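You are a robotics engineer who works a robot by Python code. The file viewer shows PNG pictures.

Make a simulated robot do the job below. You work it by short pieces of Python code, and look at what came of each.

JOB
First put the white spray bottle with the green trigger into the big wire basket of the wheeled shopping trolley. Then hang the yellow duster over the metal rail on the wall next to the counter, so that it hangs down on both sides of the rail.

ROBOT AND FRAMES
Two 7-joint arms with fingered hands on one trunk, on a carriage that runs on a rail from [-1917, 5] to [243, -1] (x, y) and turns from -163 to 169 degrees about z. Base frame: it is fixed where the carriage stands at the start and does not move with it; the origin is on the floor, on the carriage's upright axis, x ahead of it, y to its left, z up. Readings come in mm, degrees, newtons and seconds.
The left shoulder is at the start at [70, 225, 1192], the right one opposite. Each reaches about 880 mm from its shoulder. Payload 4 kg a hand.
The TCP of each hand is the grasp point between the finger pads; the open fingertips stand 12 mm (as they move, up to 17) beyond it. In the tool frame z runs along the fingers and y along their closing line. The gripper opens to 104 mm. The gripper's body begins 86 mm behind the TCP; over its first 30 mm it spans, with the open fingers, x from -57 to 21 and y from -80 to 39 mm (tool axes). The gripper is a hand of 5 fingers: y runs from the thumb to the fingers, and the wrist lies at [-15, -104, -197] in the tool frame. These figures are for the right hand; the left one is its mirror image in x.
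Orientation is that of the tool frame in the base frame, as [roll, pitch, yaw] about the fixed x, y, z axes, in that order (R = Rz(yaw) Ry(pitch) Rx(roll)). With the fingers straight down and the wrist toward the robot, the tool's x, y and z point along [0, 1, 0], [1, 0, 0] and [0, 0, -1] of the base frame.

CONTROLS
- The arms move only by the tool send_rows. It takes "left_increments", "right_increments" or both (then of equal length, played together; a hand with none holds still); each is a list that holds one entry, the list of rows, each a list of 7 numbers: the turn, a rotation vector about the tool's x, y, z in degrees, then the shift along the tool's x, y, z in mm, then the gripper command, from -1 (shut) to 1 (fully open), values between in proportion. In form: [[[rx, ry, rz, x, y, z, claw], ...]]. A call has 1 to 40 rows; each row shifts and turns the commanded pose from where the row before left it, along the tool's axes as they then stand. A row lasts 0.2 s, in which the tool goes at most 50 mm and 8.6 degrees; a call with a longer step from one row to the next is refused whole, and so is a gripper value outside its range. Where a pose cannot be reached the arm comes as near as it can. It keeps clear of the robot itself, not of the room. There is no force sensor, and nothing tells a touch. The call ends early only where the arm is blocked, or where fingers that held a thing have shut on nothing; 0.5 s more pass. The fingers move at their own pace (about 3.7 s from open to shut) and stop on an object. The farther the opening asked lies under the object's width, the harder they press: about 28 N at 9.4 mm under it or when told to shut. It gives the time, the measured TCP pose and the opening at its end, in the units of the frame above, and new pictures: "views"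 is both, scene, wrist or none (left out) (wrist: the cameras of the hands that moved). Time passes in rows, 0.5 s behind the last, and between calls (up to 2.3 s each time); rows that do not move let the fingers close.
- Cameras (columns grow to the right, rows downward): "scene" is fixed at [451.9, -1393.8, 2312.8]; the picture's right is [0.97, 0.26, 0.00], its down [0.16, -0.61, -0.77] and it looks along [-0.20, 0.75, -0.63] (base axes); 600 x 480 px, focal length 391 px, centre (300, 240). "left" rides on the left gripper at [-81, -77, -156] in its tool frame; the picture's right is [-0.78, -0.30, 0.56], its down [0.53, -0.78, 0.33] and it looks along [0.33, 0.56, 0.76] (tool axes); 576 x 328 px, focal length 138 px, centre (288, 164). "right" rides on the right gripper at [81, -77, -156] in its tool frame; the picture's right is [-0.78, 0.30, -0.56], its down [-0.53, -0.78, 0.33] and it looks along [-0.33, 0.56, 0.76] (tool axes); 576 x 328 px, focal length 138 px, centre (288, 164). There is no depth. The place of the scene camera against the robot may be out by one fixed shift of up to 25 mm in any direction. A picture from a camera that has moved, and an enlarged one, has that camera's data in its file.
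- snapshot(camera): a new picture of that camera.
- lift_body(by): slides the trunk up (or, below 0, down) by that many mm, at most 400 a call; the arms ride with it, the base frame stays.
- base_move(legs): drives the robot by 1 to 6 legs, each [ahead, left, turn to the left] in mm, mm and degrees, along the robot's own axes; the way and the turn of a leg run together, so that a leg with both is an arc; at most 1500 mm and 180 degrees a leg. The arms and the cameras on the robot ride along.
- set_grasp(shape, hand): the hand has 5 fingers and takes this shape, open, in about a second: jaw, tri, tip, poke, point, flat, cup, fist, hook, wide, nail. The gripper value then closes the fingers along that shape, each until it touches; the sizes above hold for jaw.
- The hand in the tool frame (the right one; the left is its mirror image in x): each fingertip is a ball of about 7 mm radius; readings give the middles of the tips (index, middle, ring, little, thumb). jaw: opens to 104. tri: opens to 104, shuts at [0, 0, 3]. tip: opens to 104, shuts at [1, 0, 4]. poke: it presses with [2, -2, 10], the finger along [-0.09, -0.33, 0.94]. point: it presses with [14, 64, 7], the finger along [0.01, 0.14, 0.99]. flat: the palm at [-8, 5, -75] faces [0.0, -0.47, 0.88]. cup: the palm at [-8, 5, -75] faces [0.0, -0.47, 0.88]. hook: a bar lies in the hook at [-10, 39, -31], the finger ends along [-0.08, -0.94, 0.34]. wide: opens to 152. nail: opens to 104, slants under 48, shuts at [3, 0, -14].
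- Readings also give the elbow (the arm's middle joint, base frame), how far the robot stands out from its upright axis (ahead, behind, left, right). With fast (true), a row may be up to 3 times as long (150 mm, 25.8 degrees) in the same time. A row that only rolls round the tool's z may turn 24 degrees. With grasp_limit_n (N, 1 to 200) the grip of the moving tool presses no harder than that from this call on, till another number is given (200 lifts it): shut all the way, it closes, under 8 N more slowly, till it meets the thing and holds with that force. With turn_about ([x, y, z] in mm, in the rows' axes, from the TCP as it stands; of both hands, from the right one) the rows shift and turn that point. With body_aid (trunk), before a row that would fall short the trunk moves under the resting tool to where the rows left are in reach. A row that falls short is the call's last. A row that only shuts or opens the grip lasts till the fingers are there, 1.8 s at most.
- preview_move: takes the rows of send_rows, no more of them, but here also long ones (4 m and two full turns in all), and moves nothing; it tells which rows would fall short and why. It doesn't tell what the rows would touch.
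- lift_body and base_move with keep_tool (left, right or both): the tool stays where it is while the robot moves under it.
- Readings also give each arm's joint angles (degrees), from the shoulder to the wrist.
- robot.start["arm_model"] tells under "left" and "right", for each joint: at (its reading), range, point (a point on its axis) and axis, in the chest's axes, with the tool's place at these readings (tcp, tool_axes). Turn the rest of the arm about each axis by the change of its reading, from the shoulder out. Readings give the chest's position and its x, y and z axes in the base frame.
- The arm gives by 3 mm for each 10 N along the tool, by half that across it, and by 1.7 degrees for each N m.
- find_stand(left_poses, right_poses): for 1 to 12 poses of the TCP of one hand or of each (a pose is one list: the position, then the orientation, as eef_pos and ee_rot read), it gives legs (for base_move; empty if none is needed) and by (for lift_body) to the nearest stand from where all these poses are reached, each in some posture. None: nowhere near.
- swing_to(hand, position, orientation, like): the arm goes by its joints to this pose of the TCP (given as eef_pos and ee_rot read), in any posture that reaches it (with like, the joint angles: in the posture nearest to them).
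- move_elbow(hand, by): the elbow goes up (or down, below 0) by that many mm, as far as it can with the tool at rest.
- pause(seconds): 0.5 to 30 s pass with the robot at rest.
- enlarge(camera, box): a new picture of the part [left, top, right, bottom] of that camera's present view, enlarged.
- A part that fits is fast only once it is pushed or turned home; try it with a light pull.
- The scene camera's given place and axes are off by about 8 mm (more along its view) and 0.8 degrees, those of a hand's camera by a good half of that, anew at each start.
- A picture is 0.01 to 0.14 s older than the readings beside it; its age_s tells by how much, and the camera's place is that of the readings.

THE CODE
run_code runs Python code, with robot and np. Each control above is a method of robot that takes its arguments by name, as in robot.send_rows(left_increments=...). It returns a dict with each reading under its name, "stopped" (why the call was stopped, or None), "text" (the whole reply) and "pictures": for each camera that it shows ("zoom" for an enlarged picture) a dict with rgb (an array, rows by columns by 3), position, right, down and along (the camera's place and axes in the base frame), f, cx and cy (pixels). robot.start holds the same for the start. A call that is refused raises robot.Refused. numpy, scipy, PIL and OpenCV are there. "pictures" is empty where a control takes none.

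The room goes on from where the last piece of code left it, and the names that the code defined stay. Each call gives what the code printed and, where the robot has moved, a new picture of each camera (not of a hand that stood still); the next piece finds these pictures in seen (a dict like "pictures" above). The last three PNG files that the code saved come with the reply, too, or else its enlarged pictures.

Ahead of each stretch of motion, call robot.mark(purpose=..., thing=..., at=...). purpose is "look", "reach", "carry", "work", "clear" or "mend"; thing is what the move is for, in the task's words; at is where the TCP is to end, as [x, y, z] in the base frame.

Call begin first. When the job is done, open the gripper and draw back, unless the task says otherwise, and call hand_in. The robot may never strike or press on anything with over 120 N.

Request:
begin()

```text
The code runs in /workdir/runs/start0.
time_s: 0.0
left_eef_pos: [615.7, 86.9, 1145.5]
left_ee_rot: [-180.0, 0.0, 89.9]
left_grip_width: 103.5
left_shape: jaw
left_fingertips: [[-6.3, 58.0, 3.2], [10.4, 58.4, 3.6], [28.2, 60.4, -0.2], [42.9, 56.8, -19.3], [-0.4, -59.0, 1.6]]
left_joint angles: [78.9, 19.2, -46.9, 93.4, 43.7, -108.6, 48.3]
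left_elbow: [393.4, 323.4, 1142.8]
right_eef_pos: [512.6, -355.9, 1191.5]
right_ee_rot: [-180.0, 0.1, 89.9]
right_grip_width: 103.6
right_shape: jaw
right_fingertips: [[6.2, 57.9, 3.0], [-11.3, 59.6, 4.1], [-28.0, 59.2, -0.4], [-43.1, 56.8, -18.8], [0.3, -58.9, 2.5]]
right_joint angles: [76.2, 63.3, -34.4, 108.5, -107.3, 103.6, -147.4]
right_elbow: [233.6, -522.1, 1168.6]
trunk travel left (down, up): [-687.0, 253.0]
robot x, y, heading: [-1.2, 1.5, 0.0]
stands out: [692.0, 2137.0, 400.0, 602.0]
chest position: [0.2, -0.4, 1191.5]
chest axes: [[1.0, 0.0, 0.0], [0.0, 1.0, 0.0], [0.0, 0.0, 1.0]]
at 0 s; pictures: scene, right, left
```

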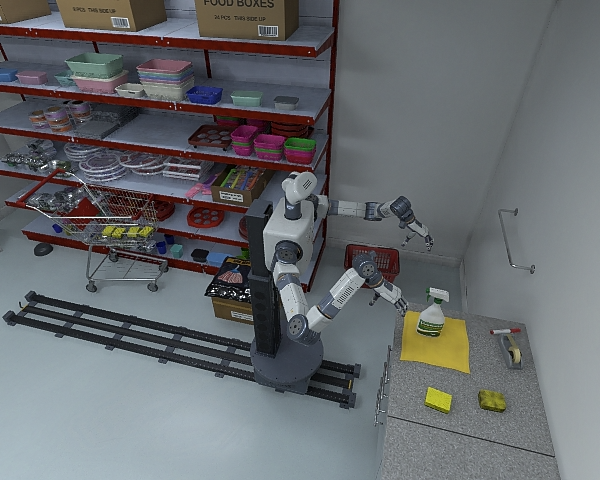

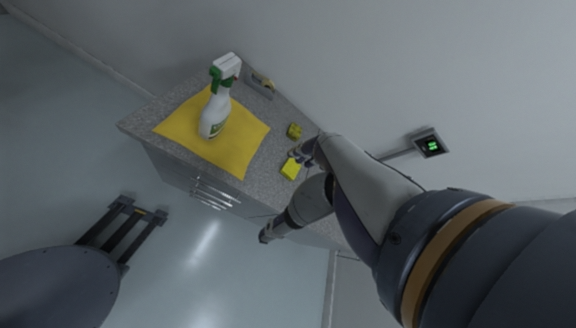

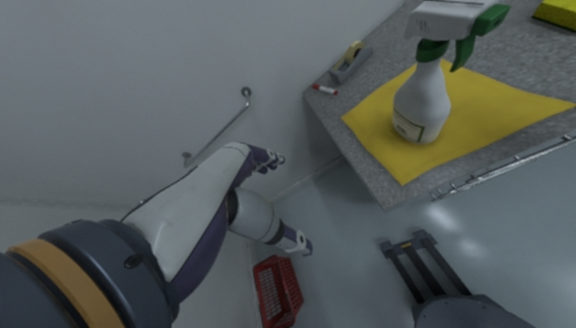

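```python
import json
s=robot.start
print(s.keys())
for k,p in s['pictures'].items():
    print(k,{a:(b if a!='rgb' else b.shape) for a,b in p.items()})
print(s['arm_model'])
from PIL import Image
def save(p,n): Image.fromarray(np.array(p['rgb']).astype(np.uint8)).save(n)
Z={}
for n,b in dict(cnt=[380,260,540,390],rail=[470,190,570,290],tro=[0,140,200,300]).items():
    r=robot.enlarge(camera='scene',box=b); Z[n]=r['pictures']['zoom']; save(Z[n],n+'.png'); print({a:(b if a!='rgb' else b.shape) for a,b in Z[n].items()})
```

```text
dict_keys(['stopped', 'text', 'time_s', 'left_eef_pos', 'left_ee_rot', 'left_grip_width', 'left_shape', 'left_fingertips', 'left_joint angles', 'left_elbow', 'right_eef_pos', 'right_ee_rot', 'right_grip_width', 'right_shape', 'right_fingertips', 'right_joint angles', 'right_elbow', 'trunk travel left (down, up)', 'robot x, y, heading', 'stands out', 'chest position', 'chest axes', 'pictures', 'arm_model'])
scene {'position': array([  451.9, -1393.8,  2312.8]), 'right': array([0.9665, 0.2567, 0.    ]), 'down': array([ 0.1628, -0.6129, -0.7732]), 'along': array([-0.1985,  0.7473, -0.6341]), 'f': 391.4, 'cx': 300.0, 'cy': 240.0, 'age_s': 0.094, 'rgb': (480, 600, 3)}
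right {'position': array([ 435.5, -275.8, 1347.7]), 'right': array([ 0.297 , -0.7758,  0.5566]), 'down': array([-0.7759, -0.5359, -0.3329]), 'along': array([ 0.5565, -0.3331, -0.7612]), 'f': 138.5, 'cx': 288.0, 'cy': 164.0, 'age_s': 0.039, 'rgb': (328, 576, 3)}
left {'position': array([ 538.6,    6.7, 1300.3]), 'right': array([-0.2976, -0.7763, -0.5557]), 'down': array([-0.7763,  0.5355, -0.3324]), 'along': array([ 0.5556,  0.3325, -0.762 ]), 'f': 138.5, 'cx': 288.0, 'cy': 164.0, 'age_s': 0.045, 'rgb': (328, 576, 3)}
{'left': {'at': [78.87, 19.17, -46.86, 93.37, 43.68, -108.6, 48.28], 'range': [[-66.0, 170.0], [-23.0, 147.0], [-147.0, 147.0], [2.0, 144.0], [-164.0, 164.0], [-115.0, 115.0], [-172.0, 172.0]], 'point': [[70.0, 155.0, 0.0], [70.0, 225.0, 0.0], [164.5, 258.5, -18.6], [392.4, 322.9, -49.5], [443.3, 256.2, 12.6], [511.2, 102.3, 150.6], [544.3, 102.3, 106.7]], 'axis': [[0.0, -1.0, 0.0], [0.193, 0.0, 0.9812], [-0.9268, -0.3284, 0.1823], [0.0795, -0.6459, -0.7593], [-0.312, 0.7073, -0.6344], [-0.5963, -0.6656, -0.4488], [-0.6015, 0.0002, 0.7988]], 'slides': [False, False, False, False, False, False, False], 'tcp': [615.6, 87.2, -46.7], 'tool_axes': [[0.0001, 1.0, -0.0002], [1.0, -0.0001, -0.0003], [-0.0003, -0.0002, -1.0]]}, 'right': {'at': [76.19, 63.25, -34.38, 108.48, -107.32, 103.56, -147.37], 'range': [[-66.0, 170.0], [-23.0, 147.0], [-147.0, 147.0], [2.0, 144.0], [-164.0, 164.0], [-115.0, 115.0], [-172.0, 172.0]], 'point': [[70.0, -155.0, 0.0], [70.0, -225.0, 0.0], [114.6, -316.1, -11.0], [232.3, -523.5, -22.9], [297.5, -485.2, 49.0], [409.0, -371.2, 197.0], [442.1, -371.2, 153.0]], 'axis': [[0.0, -1.0, 0.0], [-0.2387, 0.0, -0.9711], [0.437, -0.893, -0.1074], [-0.5809, -0.3714, 0.7243], [0.5128, 0.5241, 0.68], [-0.4305, 0.8422, -0.3244], [0.6018, 0.0, -0.7986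]], 'slides': [False, False, False, False, False, False, False], 'tcp': [513.5, -356.2, -0.3], 'tool_axes': [[0.0001, 1.0, 0.0001], [1.0, -0.0001, 0.0], [0.0, 0.0001, -1.0]]}}
{'position': array([  451.9, -1393.8,  2312.8]), 'right': array([0.9665, 0.2567, 0.    ]), 'down': array([ 0.1628, -0.6129, -0.7732]), 'along': array([-0.1985,  0.7473, -0.6341]), 'f': 1445.0, 'cx': -290.8, 'cy': -73.8, 'age_s': 0.094, 'rgb': (480, 600, 3)}
{'position': array([  451.9, -1393.8,  2312.8]), 'right': array([0.9665, 0.2567, 0.    ]), 'down': array([ 0.1628, -0.6129, -0.7732]), 'along': array([-0.1985,  0.7473, -0.6341]), 'f': 1878.5, 'cx': -756.0, 'cy': 240.0, 'age_s': 0.094, 'rgb': (480, 600, 3)}
{'position': array([  451.9, -1393.8,  2312.8]), 'right': array([0.9665, 0.2567, 0.    ]), 'down': array([ 0.1628, -0.6129, -0.7732]), 'along': array([-0.1985,  0.7473, -0.6341]), 'f': 1174.1, 'cx': 900.0, 'cy': 300.0, 'age_s': 0.094, 'rgb': (480, 600, 3)}
at 0 s; pictures: cnt.png, rail.png, tro.png
```

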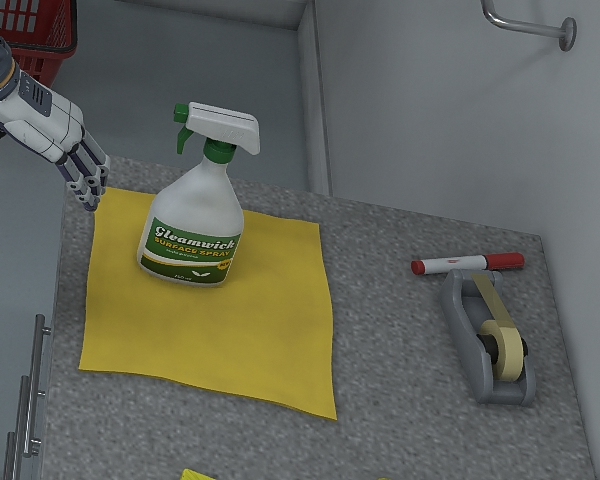

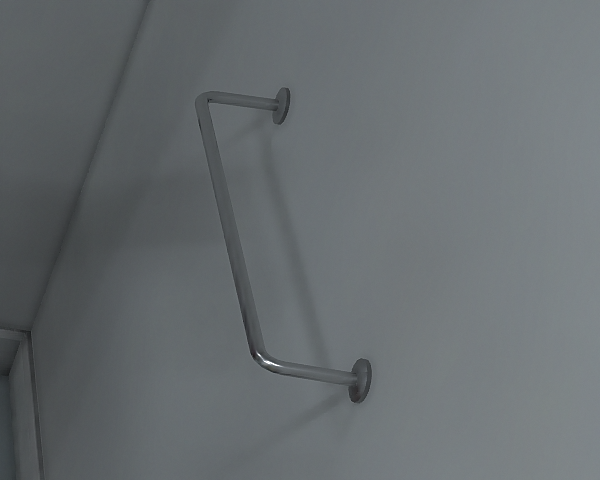

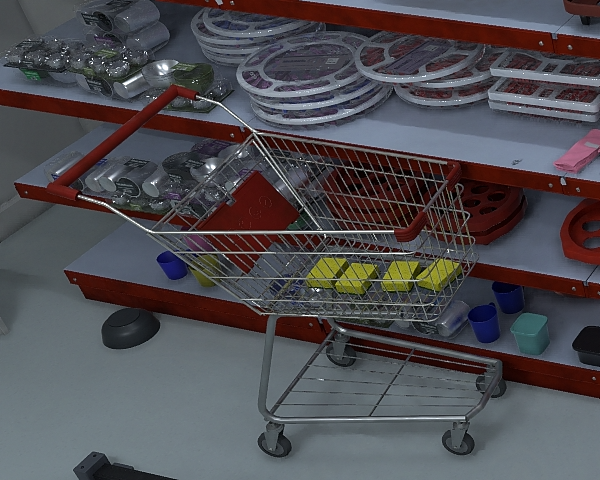

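```python
for n,(c,b) in dict(rb=('right',[130,30,310,190]),lb=('left',[330,0,576,200]),lr=('left',[160,70,280,180])).items():
    r=robot.enlarge(camera=c,box=b); Z[n]=r['pictures']['zoom']; save(Z[n],n+'.png'); print({a:(b if a!='rgb' else b.shape) for a,b in Z[n].items()})
```

```text
{'position': array([ 435.5, -275.8, 1347.7]), 'right': array([ 0.297 , -0.7758,  0.5566]), 'down': array([-0.7759, -0.5359, -0.3329]), 'along': array([ 0.5565, -0.3331, -0.7612]), 'f': 284.0, 'cx': 427.4, 'cy': 274.7, 'age_s': 0.039, 'rgb': (328, 576, 3)}
{'position': array([ 538.6,    6.7, 1300.3]), 'right': array([-0.2976, -0.7763, -0.5557]), 'down': array([-0.7763,  0.5355, -0.3324]), 'along': array([ 0.5556,  0.3325, -0.762 ]), 'f': 227.2, 'cx': 103.7, 'cy': 269.0, 'age_s': 0.045, 'rgb': (328, 576, 3)}
{'position': array([ 538.6,    6.7, 1300.3]), 'right': array([-0.2976, -0.7763, -0.5557]), 'down': array([-0.7763,  0.5355, -0.3324]), 'along': array([ 0.5556,  0.3325, -0.762 ]), 'f': 413.0, 'cx': 490.8, 'cy': 280.3, 'age_s': 0.045, 'rgb': (328, 576, 3)}
at 0 s; pictures: rb.png, lb.png, lr.png
```

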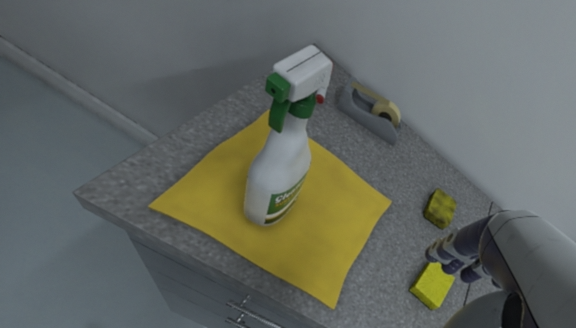

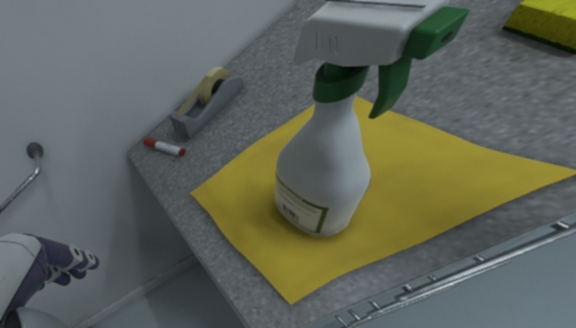

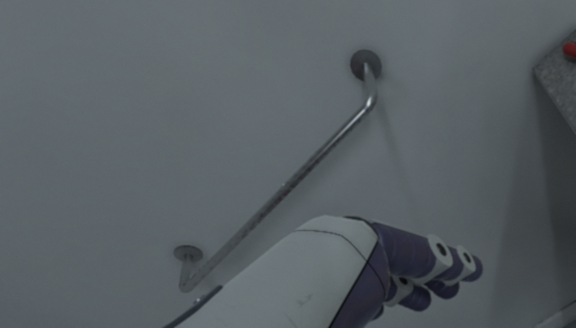

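```python
def ray(p,uv):
    d=np.array(p['along'])+np.array(p['right'])*(uv[0]-p['cx'])/p['f']+np.array(p['down'])*(uv[1]-p['cy'])/p['f']
    return np.array(p['position'],float),d/np.linalg.norm(d)
def tri(*obs):
    A=np.zeros((3,3));b=np.zeros(3);rs=[]
    for p,uv in obs:
        o,d=ray(p,uv);M=np.eye(3)-np.outer(d,d);A+=M;b+=M@o;rs.append((o,M))
    x=np.linalg.solve(A,b)
    return x.round(1),[round(float(np.linalg.norm(M@(x-o))),1) for o,M in rs]
def onz(p,uv,z):
    o,d=ray(p,uv);return (o+d*(z-o[2])/d[2]).round(1)
def proj(p,X):
    v=np.array(X,float)-p['position'];z=v@p['along']
    return np.array([p['cx']+p['f']*(v@p['right'])/z,p['cy']+p['f']*(v@p['down'])/z]).round(1)
print('FL',tri((Z['rb'],(149,206)),(Z['lb'],(292,304))), tri((Z['cnt'],(100,187)),(Z['rb'],(149,206)),(Z['lb'],(292,304))))
print('FR',tri((Z['cnt'],(320,223)),(Z['lb'],(191,192))))
print('NR',tri((Z['cnt'],(336,419)),(Z['rb'],(391,202))))
print('NL',tri((Z['cnt'],(79,369)),(Z['rb'],(335,308))))
print('counter FL',tri((Z['rb'],(74,194)),(s['pictures']['left'],(385,208))))
print('counter FR',tri((Z['cnt'],(540,236)),(Z['lb'],(128,153))))
print('nozzle',tri((Z['cnt'],(176,112)),(Z['rb'],(273,87)),(Z['lb'],(450,35))))
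print('rail near flange',tri((Z['rail'],(361,381)),(Z['lr'],(366,65))))
print('rail far flange',tri((Z['rail'],(282,105)),(Z['lr'],(188,253))))
print('rail near bend',tri((Z['rail'],(260,358)),(Z['lr'],(372,103))))
print('rail far bend',tri((Z['rail'],(203,99)),(Z['lr'],(184,288))))
print('head top back',tri((Z['cnt'],(256,119)),(Z['rb'],(318,49))))
```

```text
FL (array([601.9, -67.6, 890.7]), [2.5, 2.5]) (array([613.3, -67.1, 866.5]), [12.4, 9.1, 10.9])
FR (array([893.3, -66.4, 868.9]), [2.1, 2.1])
NR (array([ 901.2, -339.9,  859.3]), [2.4, 2.4])
NL (array([ 618.4, -348. ,  856.8]), [1.6, 1.6])
counter FL (array([573.3,  -7.4, 883.4]), [1.4, 1.4])
counter FR (array([1162.8,   -8.8,  859.9]), [1.6, 1.6])
nozzle (array([ 663.1, -174.6, 1132.6]), [9.5, 10.4, 6.7])
rail near flange (array([1165.7,  176.4, 1045.4]), [4.2, 4.2])
rail far flange (array([1161.3,  656.6, 1046.5]), [4.3, 4.3])
rail near bend (array([1074.6,  184.6, 1045.1]), [2.8, 2.8])
rail far bend (array([1072.7,  645.5, 1048. ]), [5.5, 5.5])
head top back (array([ 758.2, -159.2, 1126.3]), [5.2, 5.2])
at 0 s; pictures: none, as the robot has not moved
```

```python
sc=s['pictures']['scene']
for n,uv in dict(w_rear_near=(275,456),w_front_near=(459,453),w_rear_far=(341,366),w_front_far=(491,397)).items(): print(n,onz(Z['tro'],uv,0))
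for n,uv in dict(shelf_base_r=(308,291),shelf_base_l=(28,239),box_fl=(214,316),box_fr=(250,324),redb=(345,283)).items(): print(n,onz(sc,uv,0))
for n,(c,b) in dict(bas=('scene',[70,170,170,260]),bot=('scene',[395,275,475,345]),shelf=('scene',[180,60,400,330])).items():
    r=robot.enlarge(camera=c,box=b); Z[n]=r['pictures']['zoom']; save(Z[n],n+'.png')
```

```text
w_rear_near [-1718.2   267.3     0. ]
w_front_near [-1248.6   403.3     0. ]
w_rear_far [-1765.1   622.3     0. ]
w_front_far [-1276.9   618.3     0. ]
shelf_base_r [-43.9 723.4   0. ]
shelf_base_l [-2733.3   693.4     0. ]
box_fl [-666.6  292.8    0. ]
box_fr [-377.9  291.5    0. ]
redb [228.4 888.2   0. ]
at 0 s; pictures: bas.png, bot.png, shelf.png
```

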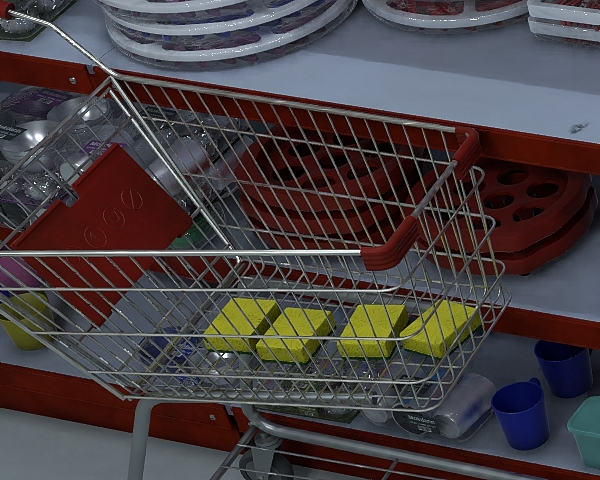

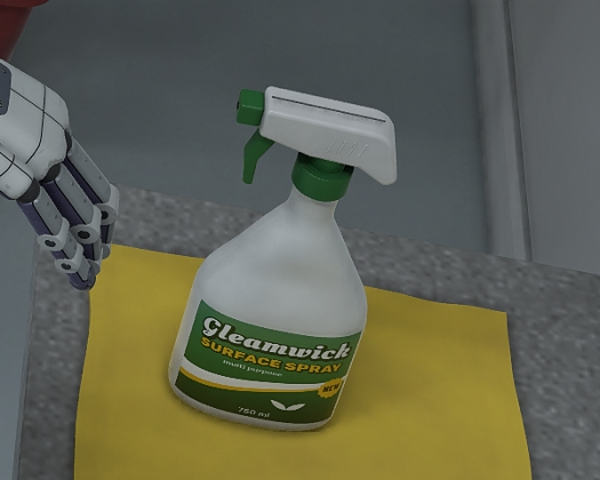

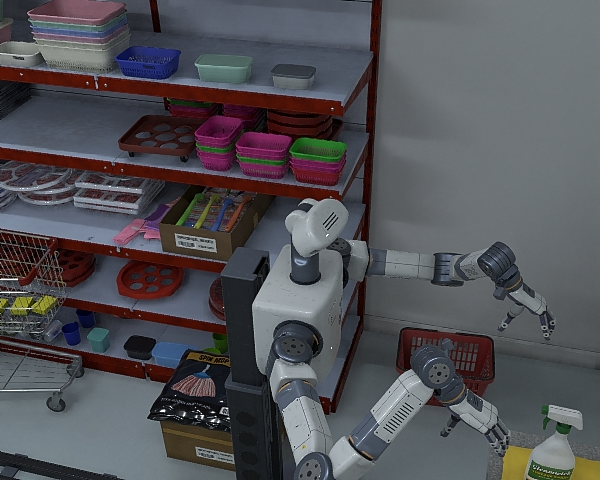

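```python
from scipy.spatial.transform import Rotation as R
from PIL import ImageDraw
def Rm(rpy): return R.from_euler('xyz',rpy,degrees=True).as_matrix()
def tips(st,h): return np.array(st[h+'_eef_pos'])+np.array(st[h+'_fingertips'])@Rm(st[h+'_ee_rot']).T
def draw(p,pts,n,scale=2,col='red'):
    im=Image.fromarray(np.array(p['rgb']).astype(np.uint8)); im=im.resize((im.width*scale,im.height*scale),Image.LANCZOS); d=ImageDraw.Draw(im)
    for i,X in enumerate(pts):
        u=proj(p,X)*scale; d.ellipse([u[0]-3,u[1]-3,u[0]+3,u[1]+3],outline=col); d.text((u[0]+5,u[1]),str(i),fill=col)
    im.save(n)
Z['hl']=robot.enlarge(camera='scene',box=[380,195,460,259])['pictures']['zoom']
Z['hr']=robot.enlarge(camera='scene',box=[345,260,425,324])['pictures']['zoom']
draw(Z['hl'],tips(s,'left'),'hl.png');draw(Z['hr'],tips(s,'right'),'hr.png')
# trolley via symmetry
def sym(p,uvn,uvf,c,n):
    o,d1=ray(p,uvn);_,d2=ray(p,uvf)
    H=np.eye(3)-2*np.outer(n,n);o2=c+H@(o-c);d2=H@d2
    M1=np.eye(3)-np.outer(d1,d1);M2=np.eye(3)-np.outer(d2,d2)
    x=np.linalg.solve(M1+M2,M1@o+M2@o2)
    return x.round(),(c+H@(x-c)).round(),round(np.linalg.norm(M1@(x-o)),1)
a=np.radians(7.8);n=np.array([-np.sin(a),np.cos(a),0]);c=np.array([-1741,445+15,0.])
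print('handle',sym(Z['tro'],(56,187),(176,90),c,n))
print('rim rear',sym(Z['tro'],(154,234),(254,132),c,n))
print('rim front',sym(Z['bas'],(400,255),(475,130),c,n))
print('floor rear',sym(Z['bas'],(128,398),(238,258),c,n))
print('floor front',sym(Z['bas'],(437,410),(515,292),c,n))
```

```text
handle (array([-1901.,   216.,   862.]), array([-1961.,   652.,   862.]), np.float64(1.5))
rim rear (array([-1728.,   245.,   752.]), array([-1787.,   670.,   752.]), np.float64(5.0))
rim front (array([-1165.,   401.,   752.]), array([-1202.,   672.,   752.]), np.float64(9.7))
floor rear (array([-1606.,   319.,   482.]), array([-1649.,   632.,   482.]), np.float64(4.3))
floor front (array([-1179.,   402.,   482.]), array([-1215.,   667.,   482.]), np.float64(0.1))
at 0 s; pictures: hl.png, hr.png
```

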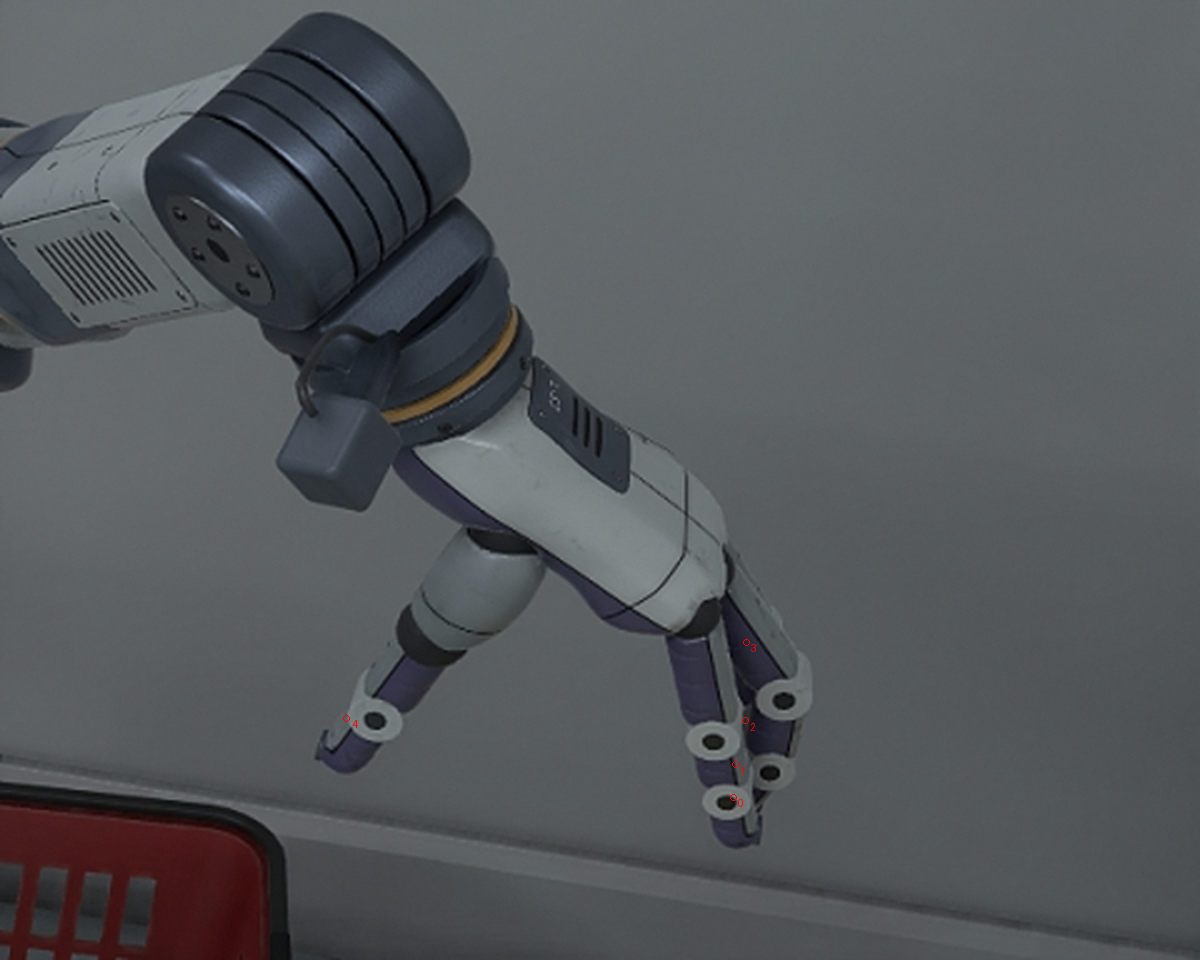

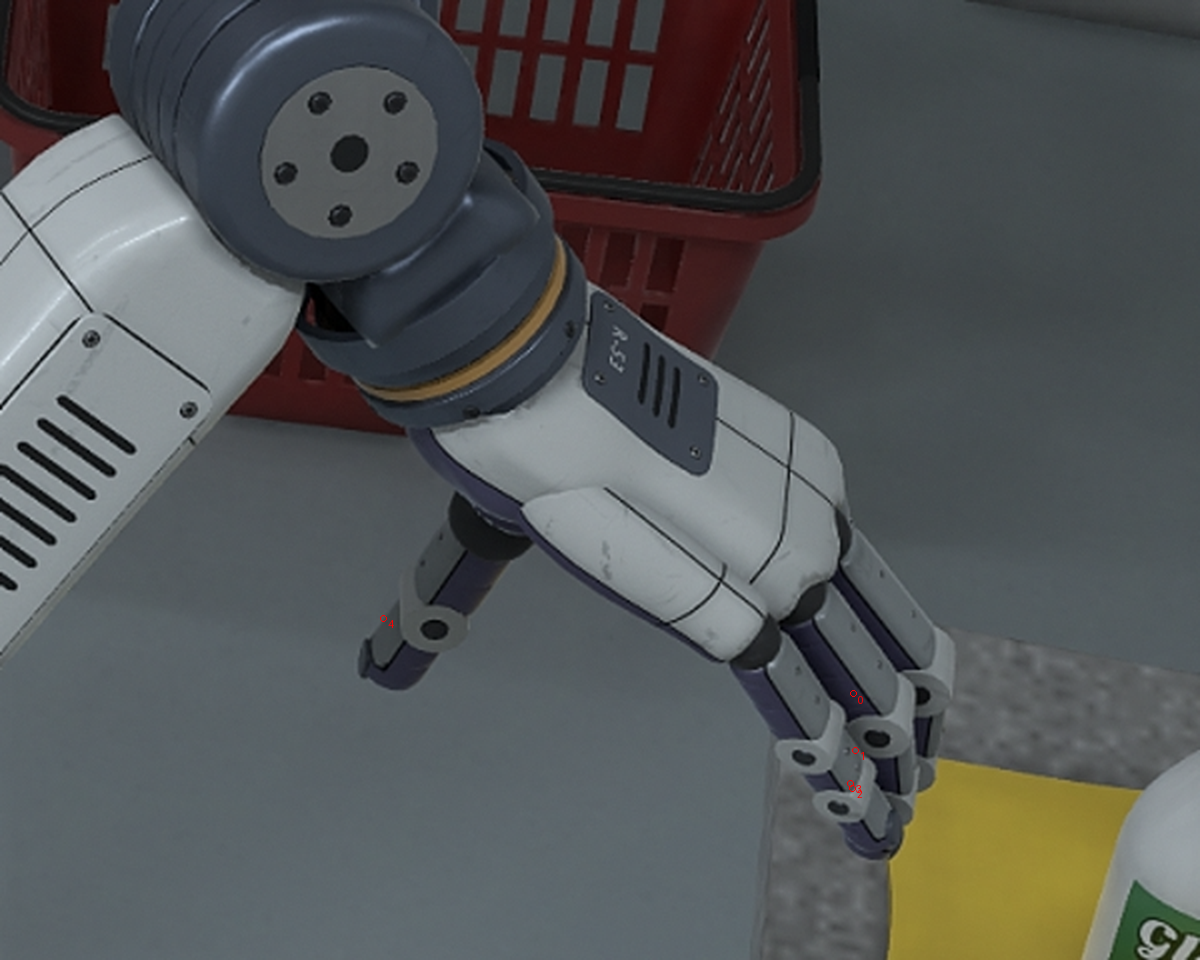

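```python
Z['lf']=robot.enlarge(camera='left',box=[220,135,340,265])['pictures']['zoom']
Z['rf']=robot.enlarge(camera='right',box=[236,125,356,255])['pictures']['zoom']
draw(Z['lf'],tips(s,'left'),'lf.png');draw(Z['rf'],tips(s,'right'),'rf.png')
Z['rh']=robot.enlarge(camera='right',box=[185,45,265,145])['pictures']['zoom']
draw(Z['rh'],[],'rh.png')
```

```text
at 0 s; pictures: lf.png, rf.png, rh.png
```

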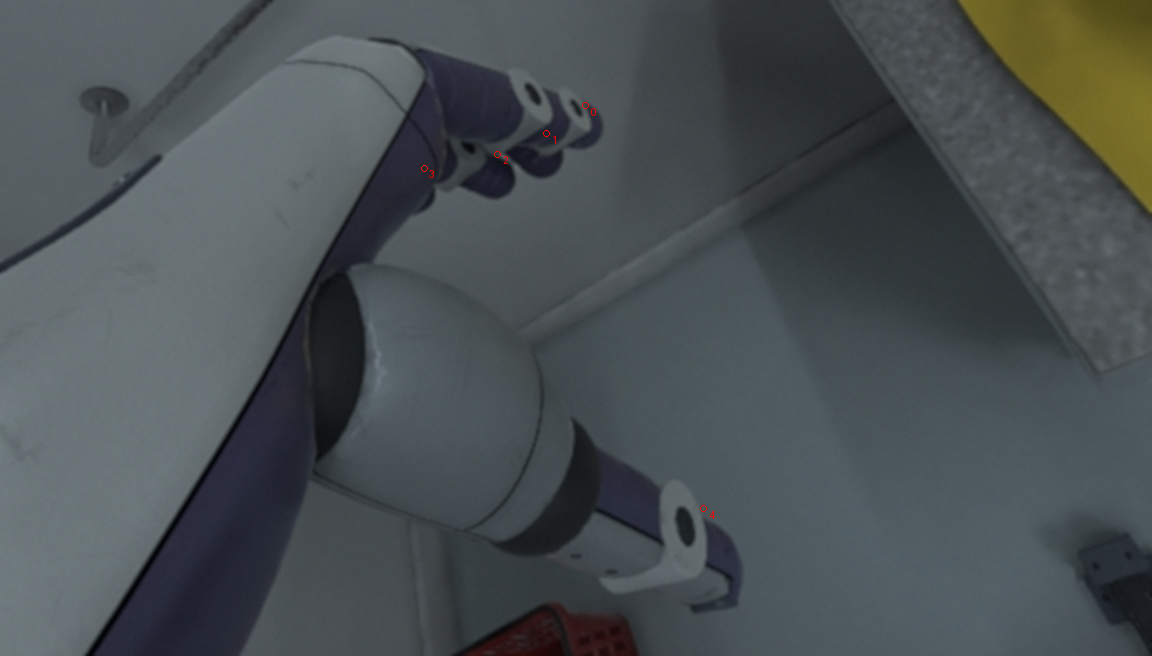

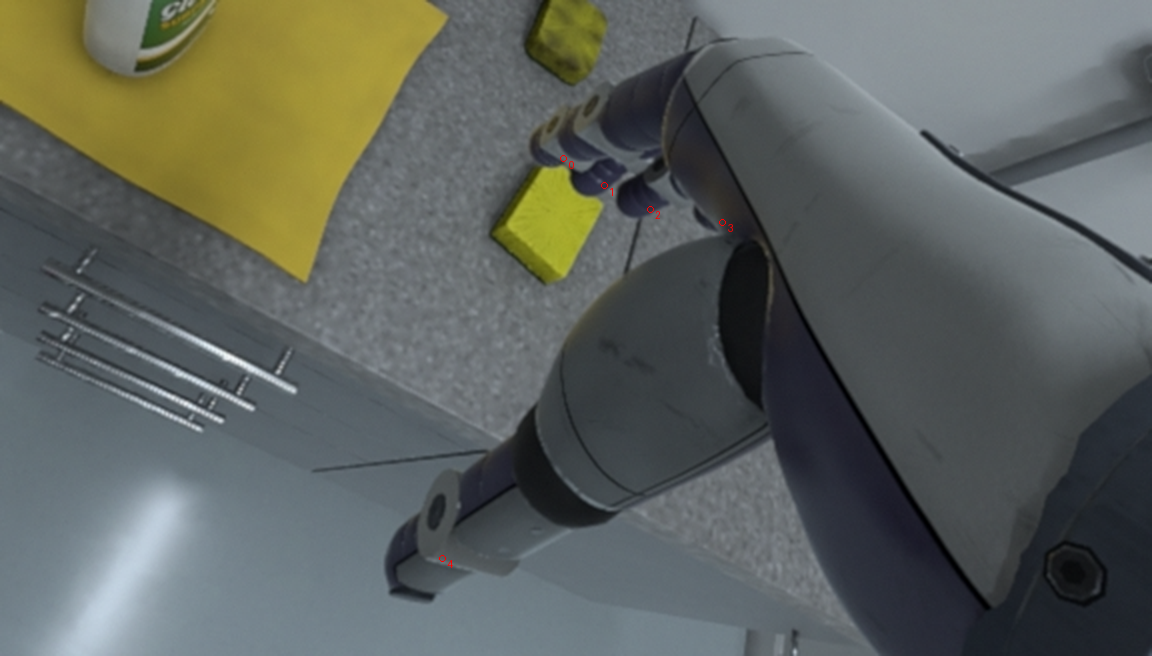

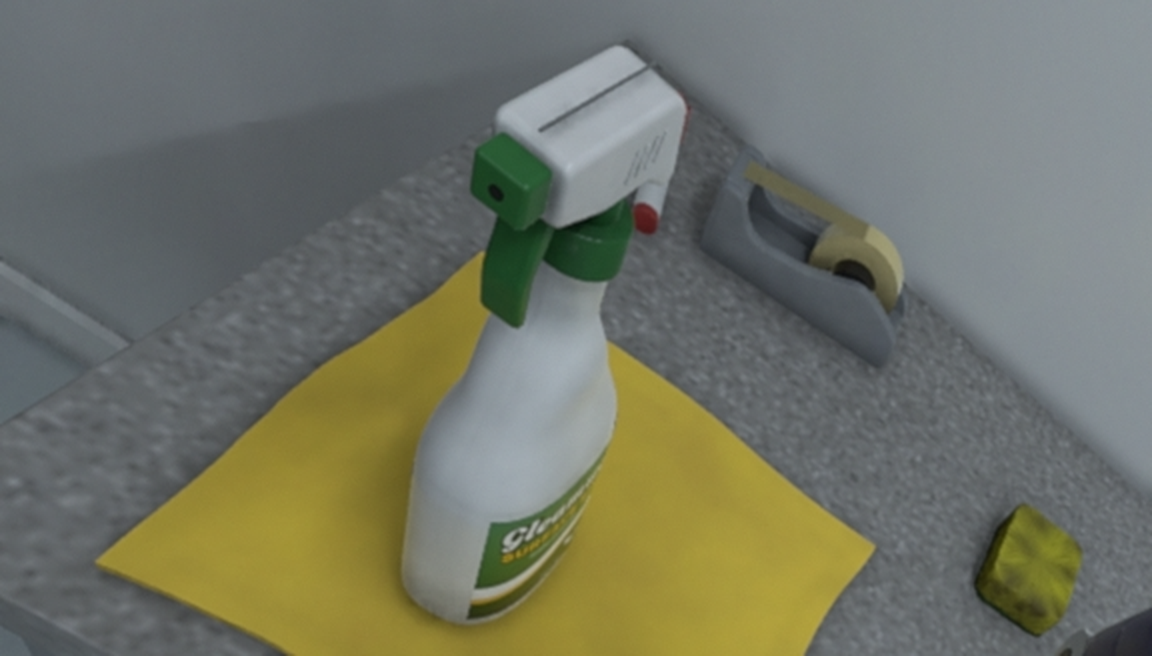

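```python
Z['lh']=robot.enlarge(camera='left',box=[380,0,576,110])['pictures']['zoom'];draw(Z['lh'],[],'lh.png')
Z['lc']=robot.enlarge(camera='left',box=[290,35,480,275])['pictures']['zoom'];draw(Z['lc'],[],'lc.png')
Z['sc2']=robot.enlarge(camera='scene',box=[330,280,550,450])['pictures']['zoom'];draw(Z['sc2'],[],'sc2.png')
```

```text
at 0 s; pictures: lh.png, lc.png, sc2.png
```

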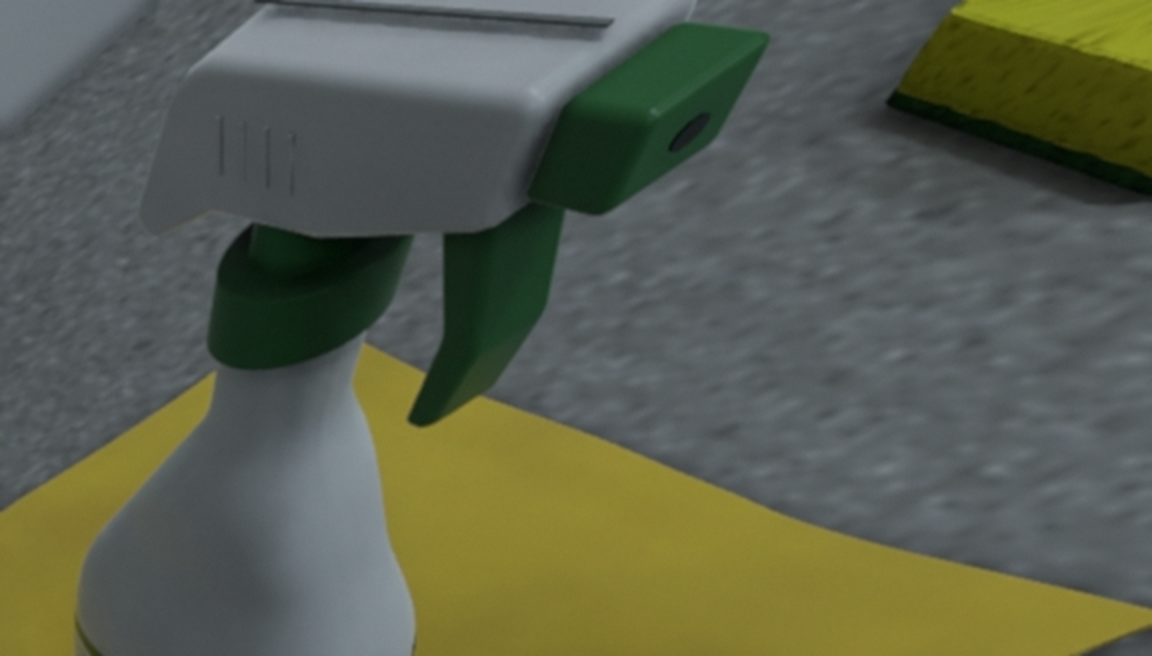

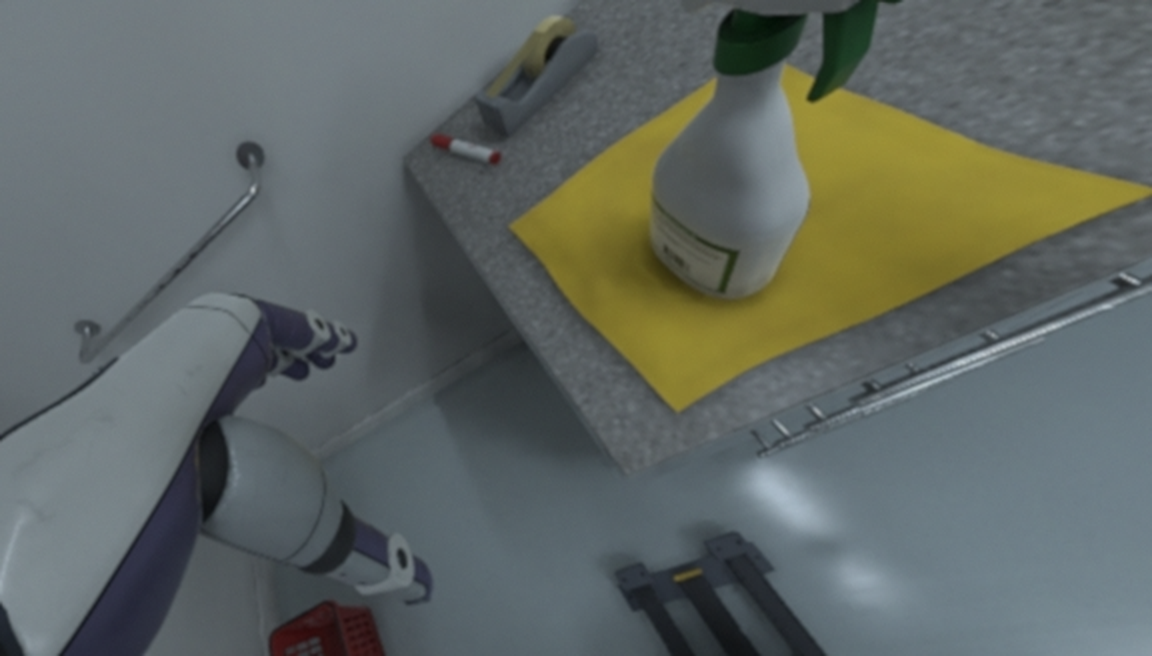

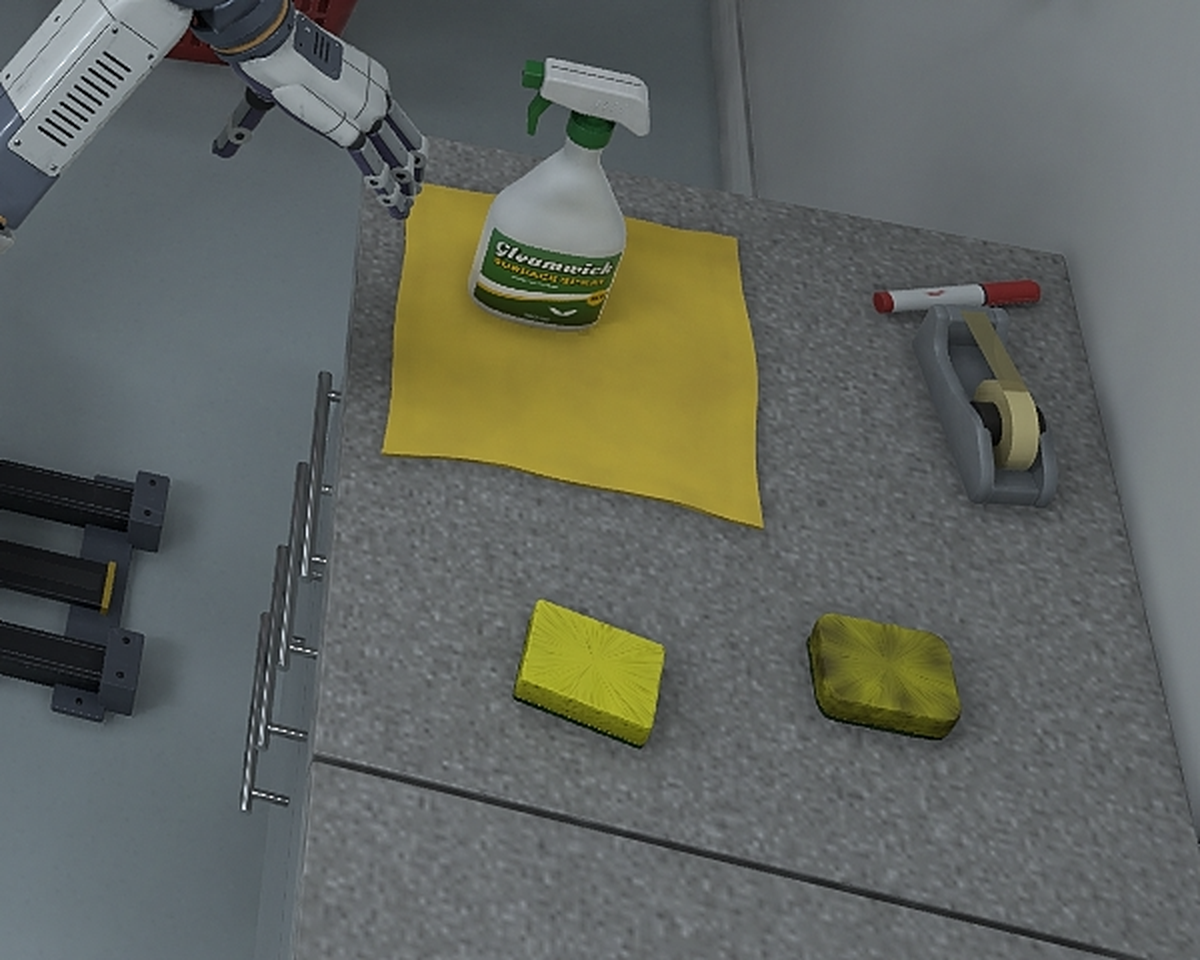

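```python
from scipy.optimize import least_squares
for k in Z: Z[k]['cam']={'rb':'right','rf':'right','rh':'right','lb':'left','lr':'left','lf':'left','lh':'left','lc':'left'}.get(k,'scene')
for k,p in s['pictures'].items(): p['cam']=k
CORR={c:np.zeros(6) for c in ['scene','left','right']}
def fix(p,corr=None):
    c=(corr or CORR)[p['cam']];A=np.array([p['right'],p['down'],p['along']]).T
    A2=A@R.from_rotvec(np.radians(c[3:])).as_matrix()
    q=dict(p);q['position']=np.array(p['position'])+A@c[:3];q['right'],q['down'],q['along']=A2.T;return q
def prj(p,X):
    v=np.array(X,float)-p['position'];z=v@p['along']
    return np.array([p['cx']+p['f']*(v@p['right'])/z,p['cy']+p['f']*(v@p['down'])/z])
h=lambda u,v:(u/2,v/2)
tl,tr=tips(s,'left'),tips(s,'right')
CTRL=[(Z['hl'],h(343,752),tl[4]),(Z['hl'],h(735,828),tl[0]),(Z['hr'],h(392,663),tr[4]),(Z['hr'],h(868,833),tr[3]),
(Z['lf'],h(583,129),tl[0]),(Z['lf'],h(541,157),tl[1]),(Z['lf'],h(493,176),tl[2]),(Z['lf'],h(712,570),tl[4]),
(Z['rf'],h(550,147),tr[0]),(Z['rf'],h(591,176),tr[1]),(Z['rf'],h(638,196),tr[2]),(Z['rf'],h(416,563),tr[4])]
OBS={
'FL':[(Z['rh'],h(96,564)),(Z['lc'],h(678,412))],
'FR':[(Z['sc2'],h(737,238)),(Z['lc'],h(510,226))],
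'NR':[(Z['sc2'],h(763,527)),(Z['rh'],h(875,547))],
'NL':[(Z['sc2'],h(383,452)),(Z['rf'],h(307,282))],
'cFR':[(Z['sc2'],h(1064,255)),(Z['lc'],h(404,160))],
'cFL':[(Z['rb'],(74,194)),(Z['lf'],h(1100,374))],
'hf':[(Z['rh'],h(540,130)),(Z['lh'],h(612,21)),(Z['bot'],(272,97))],
'hb':[(Z['rh'],h(657,63)),(Z['lh'],h(256,1)),(Z['bot'],(386,121))],
'noz':[(Z['rh'],h(496,192)),(Z['lh'],h(689,133))],
'trig':[(Z['rh'],h(502,314)),(Z['lh'],h(458,408)),(Z['bot'],(246,178))],
'mk':[(Z['rh'],h(646,222)),(Z['lc'],h(498,158)),(Z['sc2'],h(876,302))],
'fl1':[(Z['rail'],(361,381)),(Z['lr'],(366,65))],
'fl2':[(Z['rail'],(282,105)),(Z['lr'],(188,253))],
'b1':[(Z['rail'],(260,358)),(Z['lr'],(372,103))],
'b2':[(Z['rail'],(203,99)),(Z['lr'],(184,288))],
'yel':[(Z['sc2'],h(110,586)),(Z['lc'],h(688,575)),(s['pictures']['right'],(141,211.5))],
'hd1':[(Z['sc2'],h(325,374)),(Z['lc'],h(760,455)),(Z['rf'],h(45,265))],
'hd2':[(Z['sc2'],h(305,574)),(Z['rf'],h(296,389))],
'sp1':[(Z['sc2'],h(539,600)),(Z['rf'],h(505,226))],
}
FLAT=['FL','FR','NR','NL']
PT={}
def bundle():
    names=list(OBS);cams=list(CORR)
    x0=np.concatenate([CORR[c] for c in cams]+[tri(*[(fix(p),uv) for p,uv in OBS[n]])[0] for n in names])
    def res(x):
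        co={c:x[6*i:6*i+6] for i,c in enumerate(cams)};r=[]
        for c in cams: r+=list(co[c]/(np.array([15,15,15,.7,.7,.7]) if c=='scene' else np.array([4,4,5,.45,.45,.45])))
        def e(p,uv,X,ex):
            q=fix(p,co);dist=np.linalg.norm(X-q['position'])
            sg=np.hypot((0.25/391 if p['cam']=='scene' else 0.35/138),ex/dist)*p['f']
            return list((prj(q,X)-uv)/sg)
        for p,uv,X in CTRL: r+=e(p,uv,X,1.2)
        P={n:x[18+3*i:21+3*i] for i,n in enumerate(names)}
        for n in names:
            for p,uv in OBS[n]: r+=e(p,uv,P[n],0.7)
        zs=np.array([P[n][2] for n in FLAT]+[P['cFR'][2]+2,P['cFL'][2]+2]);r+=list((zs-zs.mean())/1.0)
        zs=np.array([P[n][2] for n in ['fl1','fl2','b1','b2']]);r+=list((zs-zs.mean())/1.0)
        return np.array(r)
    o=least_squares(res,x0,loss='soft_l1')
    cov=np.linalg.inv(o.jac.T@o.jac);sd=np.sqrt(np.diag(cov))
    for i,c in enumerate(cams): CORR[c]=o.x[6*i:6*i+6];print(c,CORR[c].round(2))
    for i,n in enumerate(names): PT[n]=o.x[18+3*i:21+3*i];print(n,PT[n].round(1),sd[18+3*i:21+3*i].round(1))
    print('rms',np.sqrt(np.mean(o.fun**2)),np.abs(o.fun).max())
bundle()
```

```text
scene [ -9.97 -15.02   3.32  -0.1    0.32   0.26]
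left [ 1.11 -7.03  8.91  0.12 -0.27  0.  ]
right [ 4.86  2.07  4.27 -0.09 -0.08  0.35]
FL [611.8 -67.3 874.8] [1.6 1.3 2.8]
FR [891.8 -63.3 874.9] [2.5 1.9 2.9]
NR [ 892.8 -344.3  874.3] [2.9 2.  2.8]
NL [ 611.8 -350.1  874.5] [1.8 1.7 2.8]
cFR [1159.8   -8.5  871.8] [3.9 3.  3. ]
cFL [583.   -4.9 871.6] [1.6 1.7 2.9]
hf [ 682.2 -172.9 1145.5] [1.2 1.1 1.4]
hb [ 748.6 -173.2 1141.7] [1.4 1.2 1.5]
noz [ 664.8 -172.6 1133. ] [1.2 1.1 1.5]
trig [ 680.8 -173.2 1074.5] [1.3 1.1 1.8]
mk [ 997.3 -107.7  881.8] [3.2 2.  3.4]
fl1 [1162.8  173.4 1052.3] [3.7 3.1 3.2]
fl2 [1163.7  651.  1052.4] [4.4 6.4 3.3]
b1 [1071.8  181.2 1052.5] [3.3 3.  3.1]
b2 [1076.4  641.6 1052.7] [4.1 6.3 3.3]
yel [414.9  -2.6  21.4] [ 4.8  3.7 13.4]
hd1 [ 571.4 -141.3  675.6] [ 8.8  5.1 10.6]
hd2 [ 571.3 -400.   764.4] [2.2 2.2 4.1]
sp1 [ 724.8 -462.3  896.4] [2.3 2.1 3. ]
rms 3.7869093459471626 43.32202161625553
at 0 s; pictures: none, as the robot has not moved
```

```python
OBS['hd1']=[OBS['hd1'][0],OBS['hd1'][2]]
bundle()
def onplane(p,uv,ax,val):
    o,d=ray(fix(p),uv);return (o+d*(val-o[ax])/d[ax]).round(1)
yb=PT['hf'][1]
for n,uv in dict(collarL=(294,176),collarR=(351,183),neckL=(290,198),neckR=(335,212),shL=(200,268),shR=(365,295),botL=(168,380),botR=(338,405),tail=(396,178)).items(): print(n,onplane(Z['bot'],uv,1,yb))
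for n,uv in dict(sideTopF=(268,112),sideBotF=(262,134),sideBotM=(320,158),sideBotB=(365,168),tail=(392,184)).items(): print(n,onplane(Z['bot'],uv,1,yb-15))
print('head corners',onplane(Z['rh'],h(497,112),2,1142),onplane(Z['rh'],h(565,168),2,1142),onplane(Z['lh'],h(535,97),2,1142))
print('body front',onplane(Z['bot'],(250,429),2,876))
a=np.radians(7.8);n=np.array([-np.sin(a),np.cos(a),0])
W=[onplane(Z['tro'],uv,2,0) for uv in [(275,456),(459,453),(341,366),(491,397)]];print(W)
c=(W[0]+W[2])/2+[0,15,0]
T,B=fix(Z['tro']),fix(Z['bas'])
print('handle',sym(T,(56,187),(176,90),c,n))
print('rim rear',sym(T,(154,234),(254,132),c,n))
print('rim front',sym(B,(400,255),(475,130),c,n))
print('floor rear',sym(B,(128,398),(238,258),c,n))
print('floor front',sym(B,(437,410),(515,292),c,n))
for uv in [(205,337),(245,338),(232,298),(277,300),(262,345),(305,348),(290,308),(340,338),(380,340),(362,304),(405,338),(438,345),(478,305)]: print(uv,onplane(Z['bas'],uv,2,515))
```

```text
scene [-10.3  -10.33   8.81   0.05   0.39   0.28]
left [ 1.12 -7.18  8.59  0.06 -0.27  0.09]
right [ 5.07  2.24  4.5  -0.07 -0.13  0.27]
FL [611.2 -67.3 875. ] [1.6 1.3 2.9]
FR [890.9 -63.  875.4] [2.6 1.9 3. ]
NR [ 891.6 -343.6  874.8] [2.9 1.9 2.9]
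NL [ 611.4 -349.6  875.2] [1.8 1.8 2.9]
cFR [1158.3   -8.4  872.3] [4. 3. 3.]
cFL [582.4  -5.1 872. ] [1.8 2.  3.1]
hf [ 681.9 -173.  1145.4] [1.2 1.1 1.4]
hb [ 748.1 -173.2 1141.6] [1.4 1.1 1.6]
noz [ 664.5 -172.6 1132.9] [1.2 1.1 1.5]
trig [ 680.4 -173.2 1074.4] [1.3 1.1 1.8]
mk [ 996.1 -107.4  882.1] [3.2 1.9 3.4]
fl1 [1161.9  173.  1052.3] [3.8 3.1 3.2]
fl2 [1164.1  651.4 1052.4] [4.4 6.4 3.4]
b1 [1071.1  181.  1052.5] [3.4 3.  3.1]
b2 [1076.9  642.2 1052.7] [4.  6.3 3.3]
yel [415.1  -2.6  29.5] [ 4.6  3.4 12.8]
hd1 [ 571.8 -202.2  763.4] [2.1 1.9 4.8]
hd2 [ 570.7 -399.6  767. ] [2.2 2.1 4.1]
sp1 [ 723.8 -461.6  897.6] [2.2 2.1 3.1]
rms 0.5749024520708621 2.8253614110075658
collarL [ 707.6 -173.  1082.6]
collarR [ 740.5 -173.  1085.4]
neckL [ 709.3 -173.  1063. ]
neckR [ 737.1 -173.  1058.1]
shL [ 670.3 -173.   985.7]
shR [ 770.3 -173.   989.5]
botL [ 671.2 -173.   872.5]
botR [ 777.8 -173.   880.9]
tail [ 764.1 -173.  1096.5]
sideTopF [ 679.1 -188.  1147. ]
sideBotF [ 679.5 -188.  1128.1]
sideBotM [ 715.3 -188.  1116.8]
sideBotB [ 741.5 -188.  1115.2]
tail [ 759.1 -188.  1106. ]
head corners [ 680.  -161.9 1142. ] [ 679.7 -182.2 1142. ] [ 681.6 -164.  1142. ]
body front [ 723.2 -202.8  876. ]
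[array([-1720.1,   300.8,     0. ]), array([-1248.9,   433.3,     0. ]), array([-1764.5,   657. ,     0. ]), array([-1275.5,   649. ,     0. ])]
handle (array([-1901.,   249.,   864.]), array([-1961.,   687.,   864.]), np.float64(2.4))
rim rear (array([-1729.,   277.,   753.]), array([-1788.,   706.,   753.]), np.float64(4.0))
rim front (array([-1168.,   433.,   749.]), array([-1205.,   707.,   749.]), np.float64(8.9))
floor rear (array([-1607.,   351.,   482.]), array([-1651.,   668.,   482.]), np.float64(3.5))
floor front (array([-1182.,   435.,   478.]), array([-1218.,   701.,   478.]), np.float64(0.7))
(205, 337) [-1547.9   458.6   515. ]
(245, 338) [-1492.7   470.5   515. ]
(232, 298) [-1566.9   546.2   515. ]
(277, 300) [-1502.    558.1   515. ]
(262, 345) [-1460.4   462.7   515. ]
(305, 348) [-1398.8   471.7   515. ]
(290, 308) [-1473.    546.3   515. ]
(340, 338) [-1364.9   503.4   515. ]
(380, 340) [-1308.5   513.3   515. ]
(362, 304) [-1379.7   579.9   515. ]
(405, 338) [-1277.4   525.9   515. ]
(438, 345) [-1224.5   523.4   515. ]
(478, 305) [-1219.1   618.8   515. ]
at 0 s; pictures: none, as the robot has not moved
```

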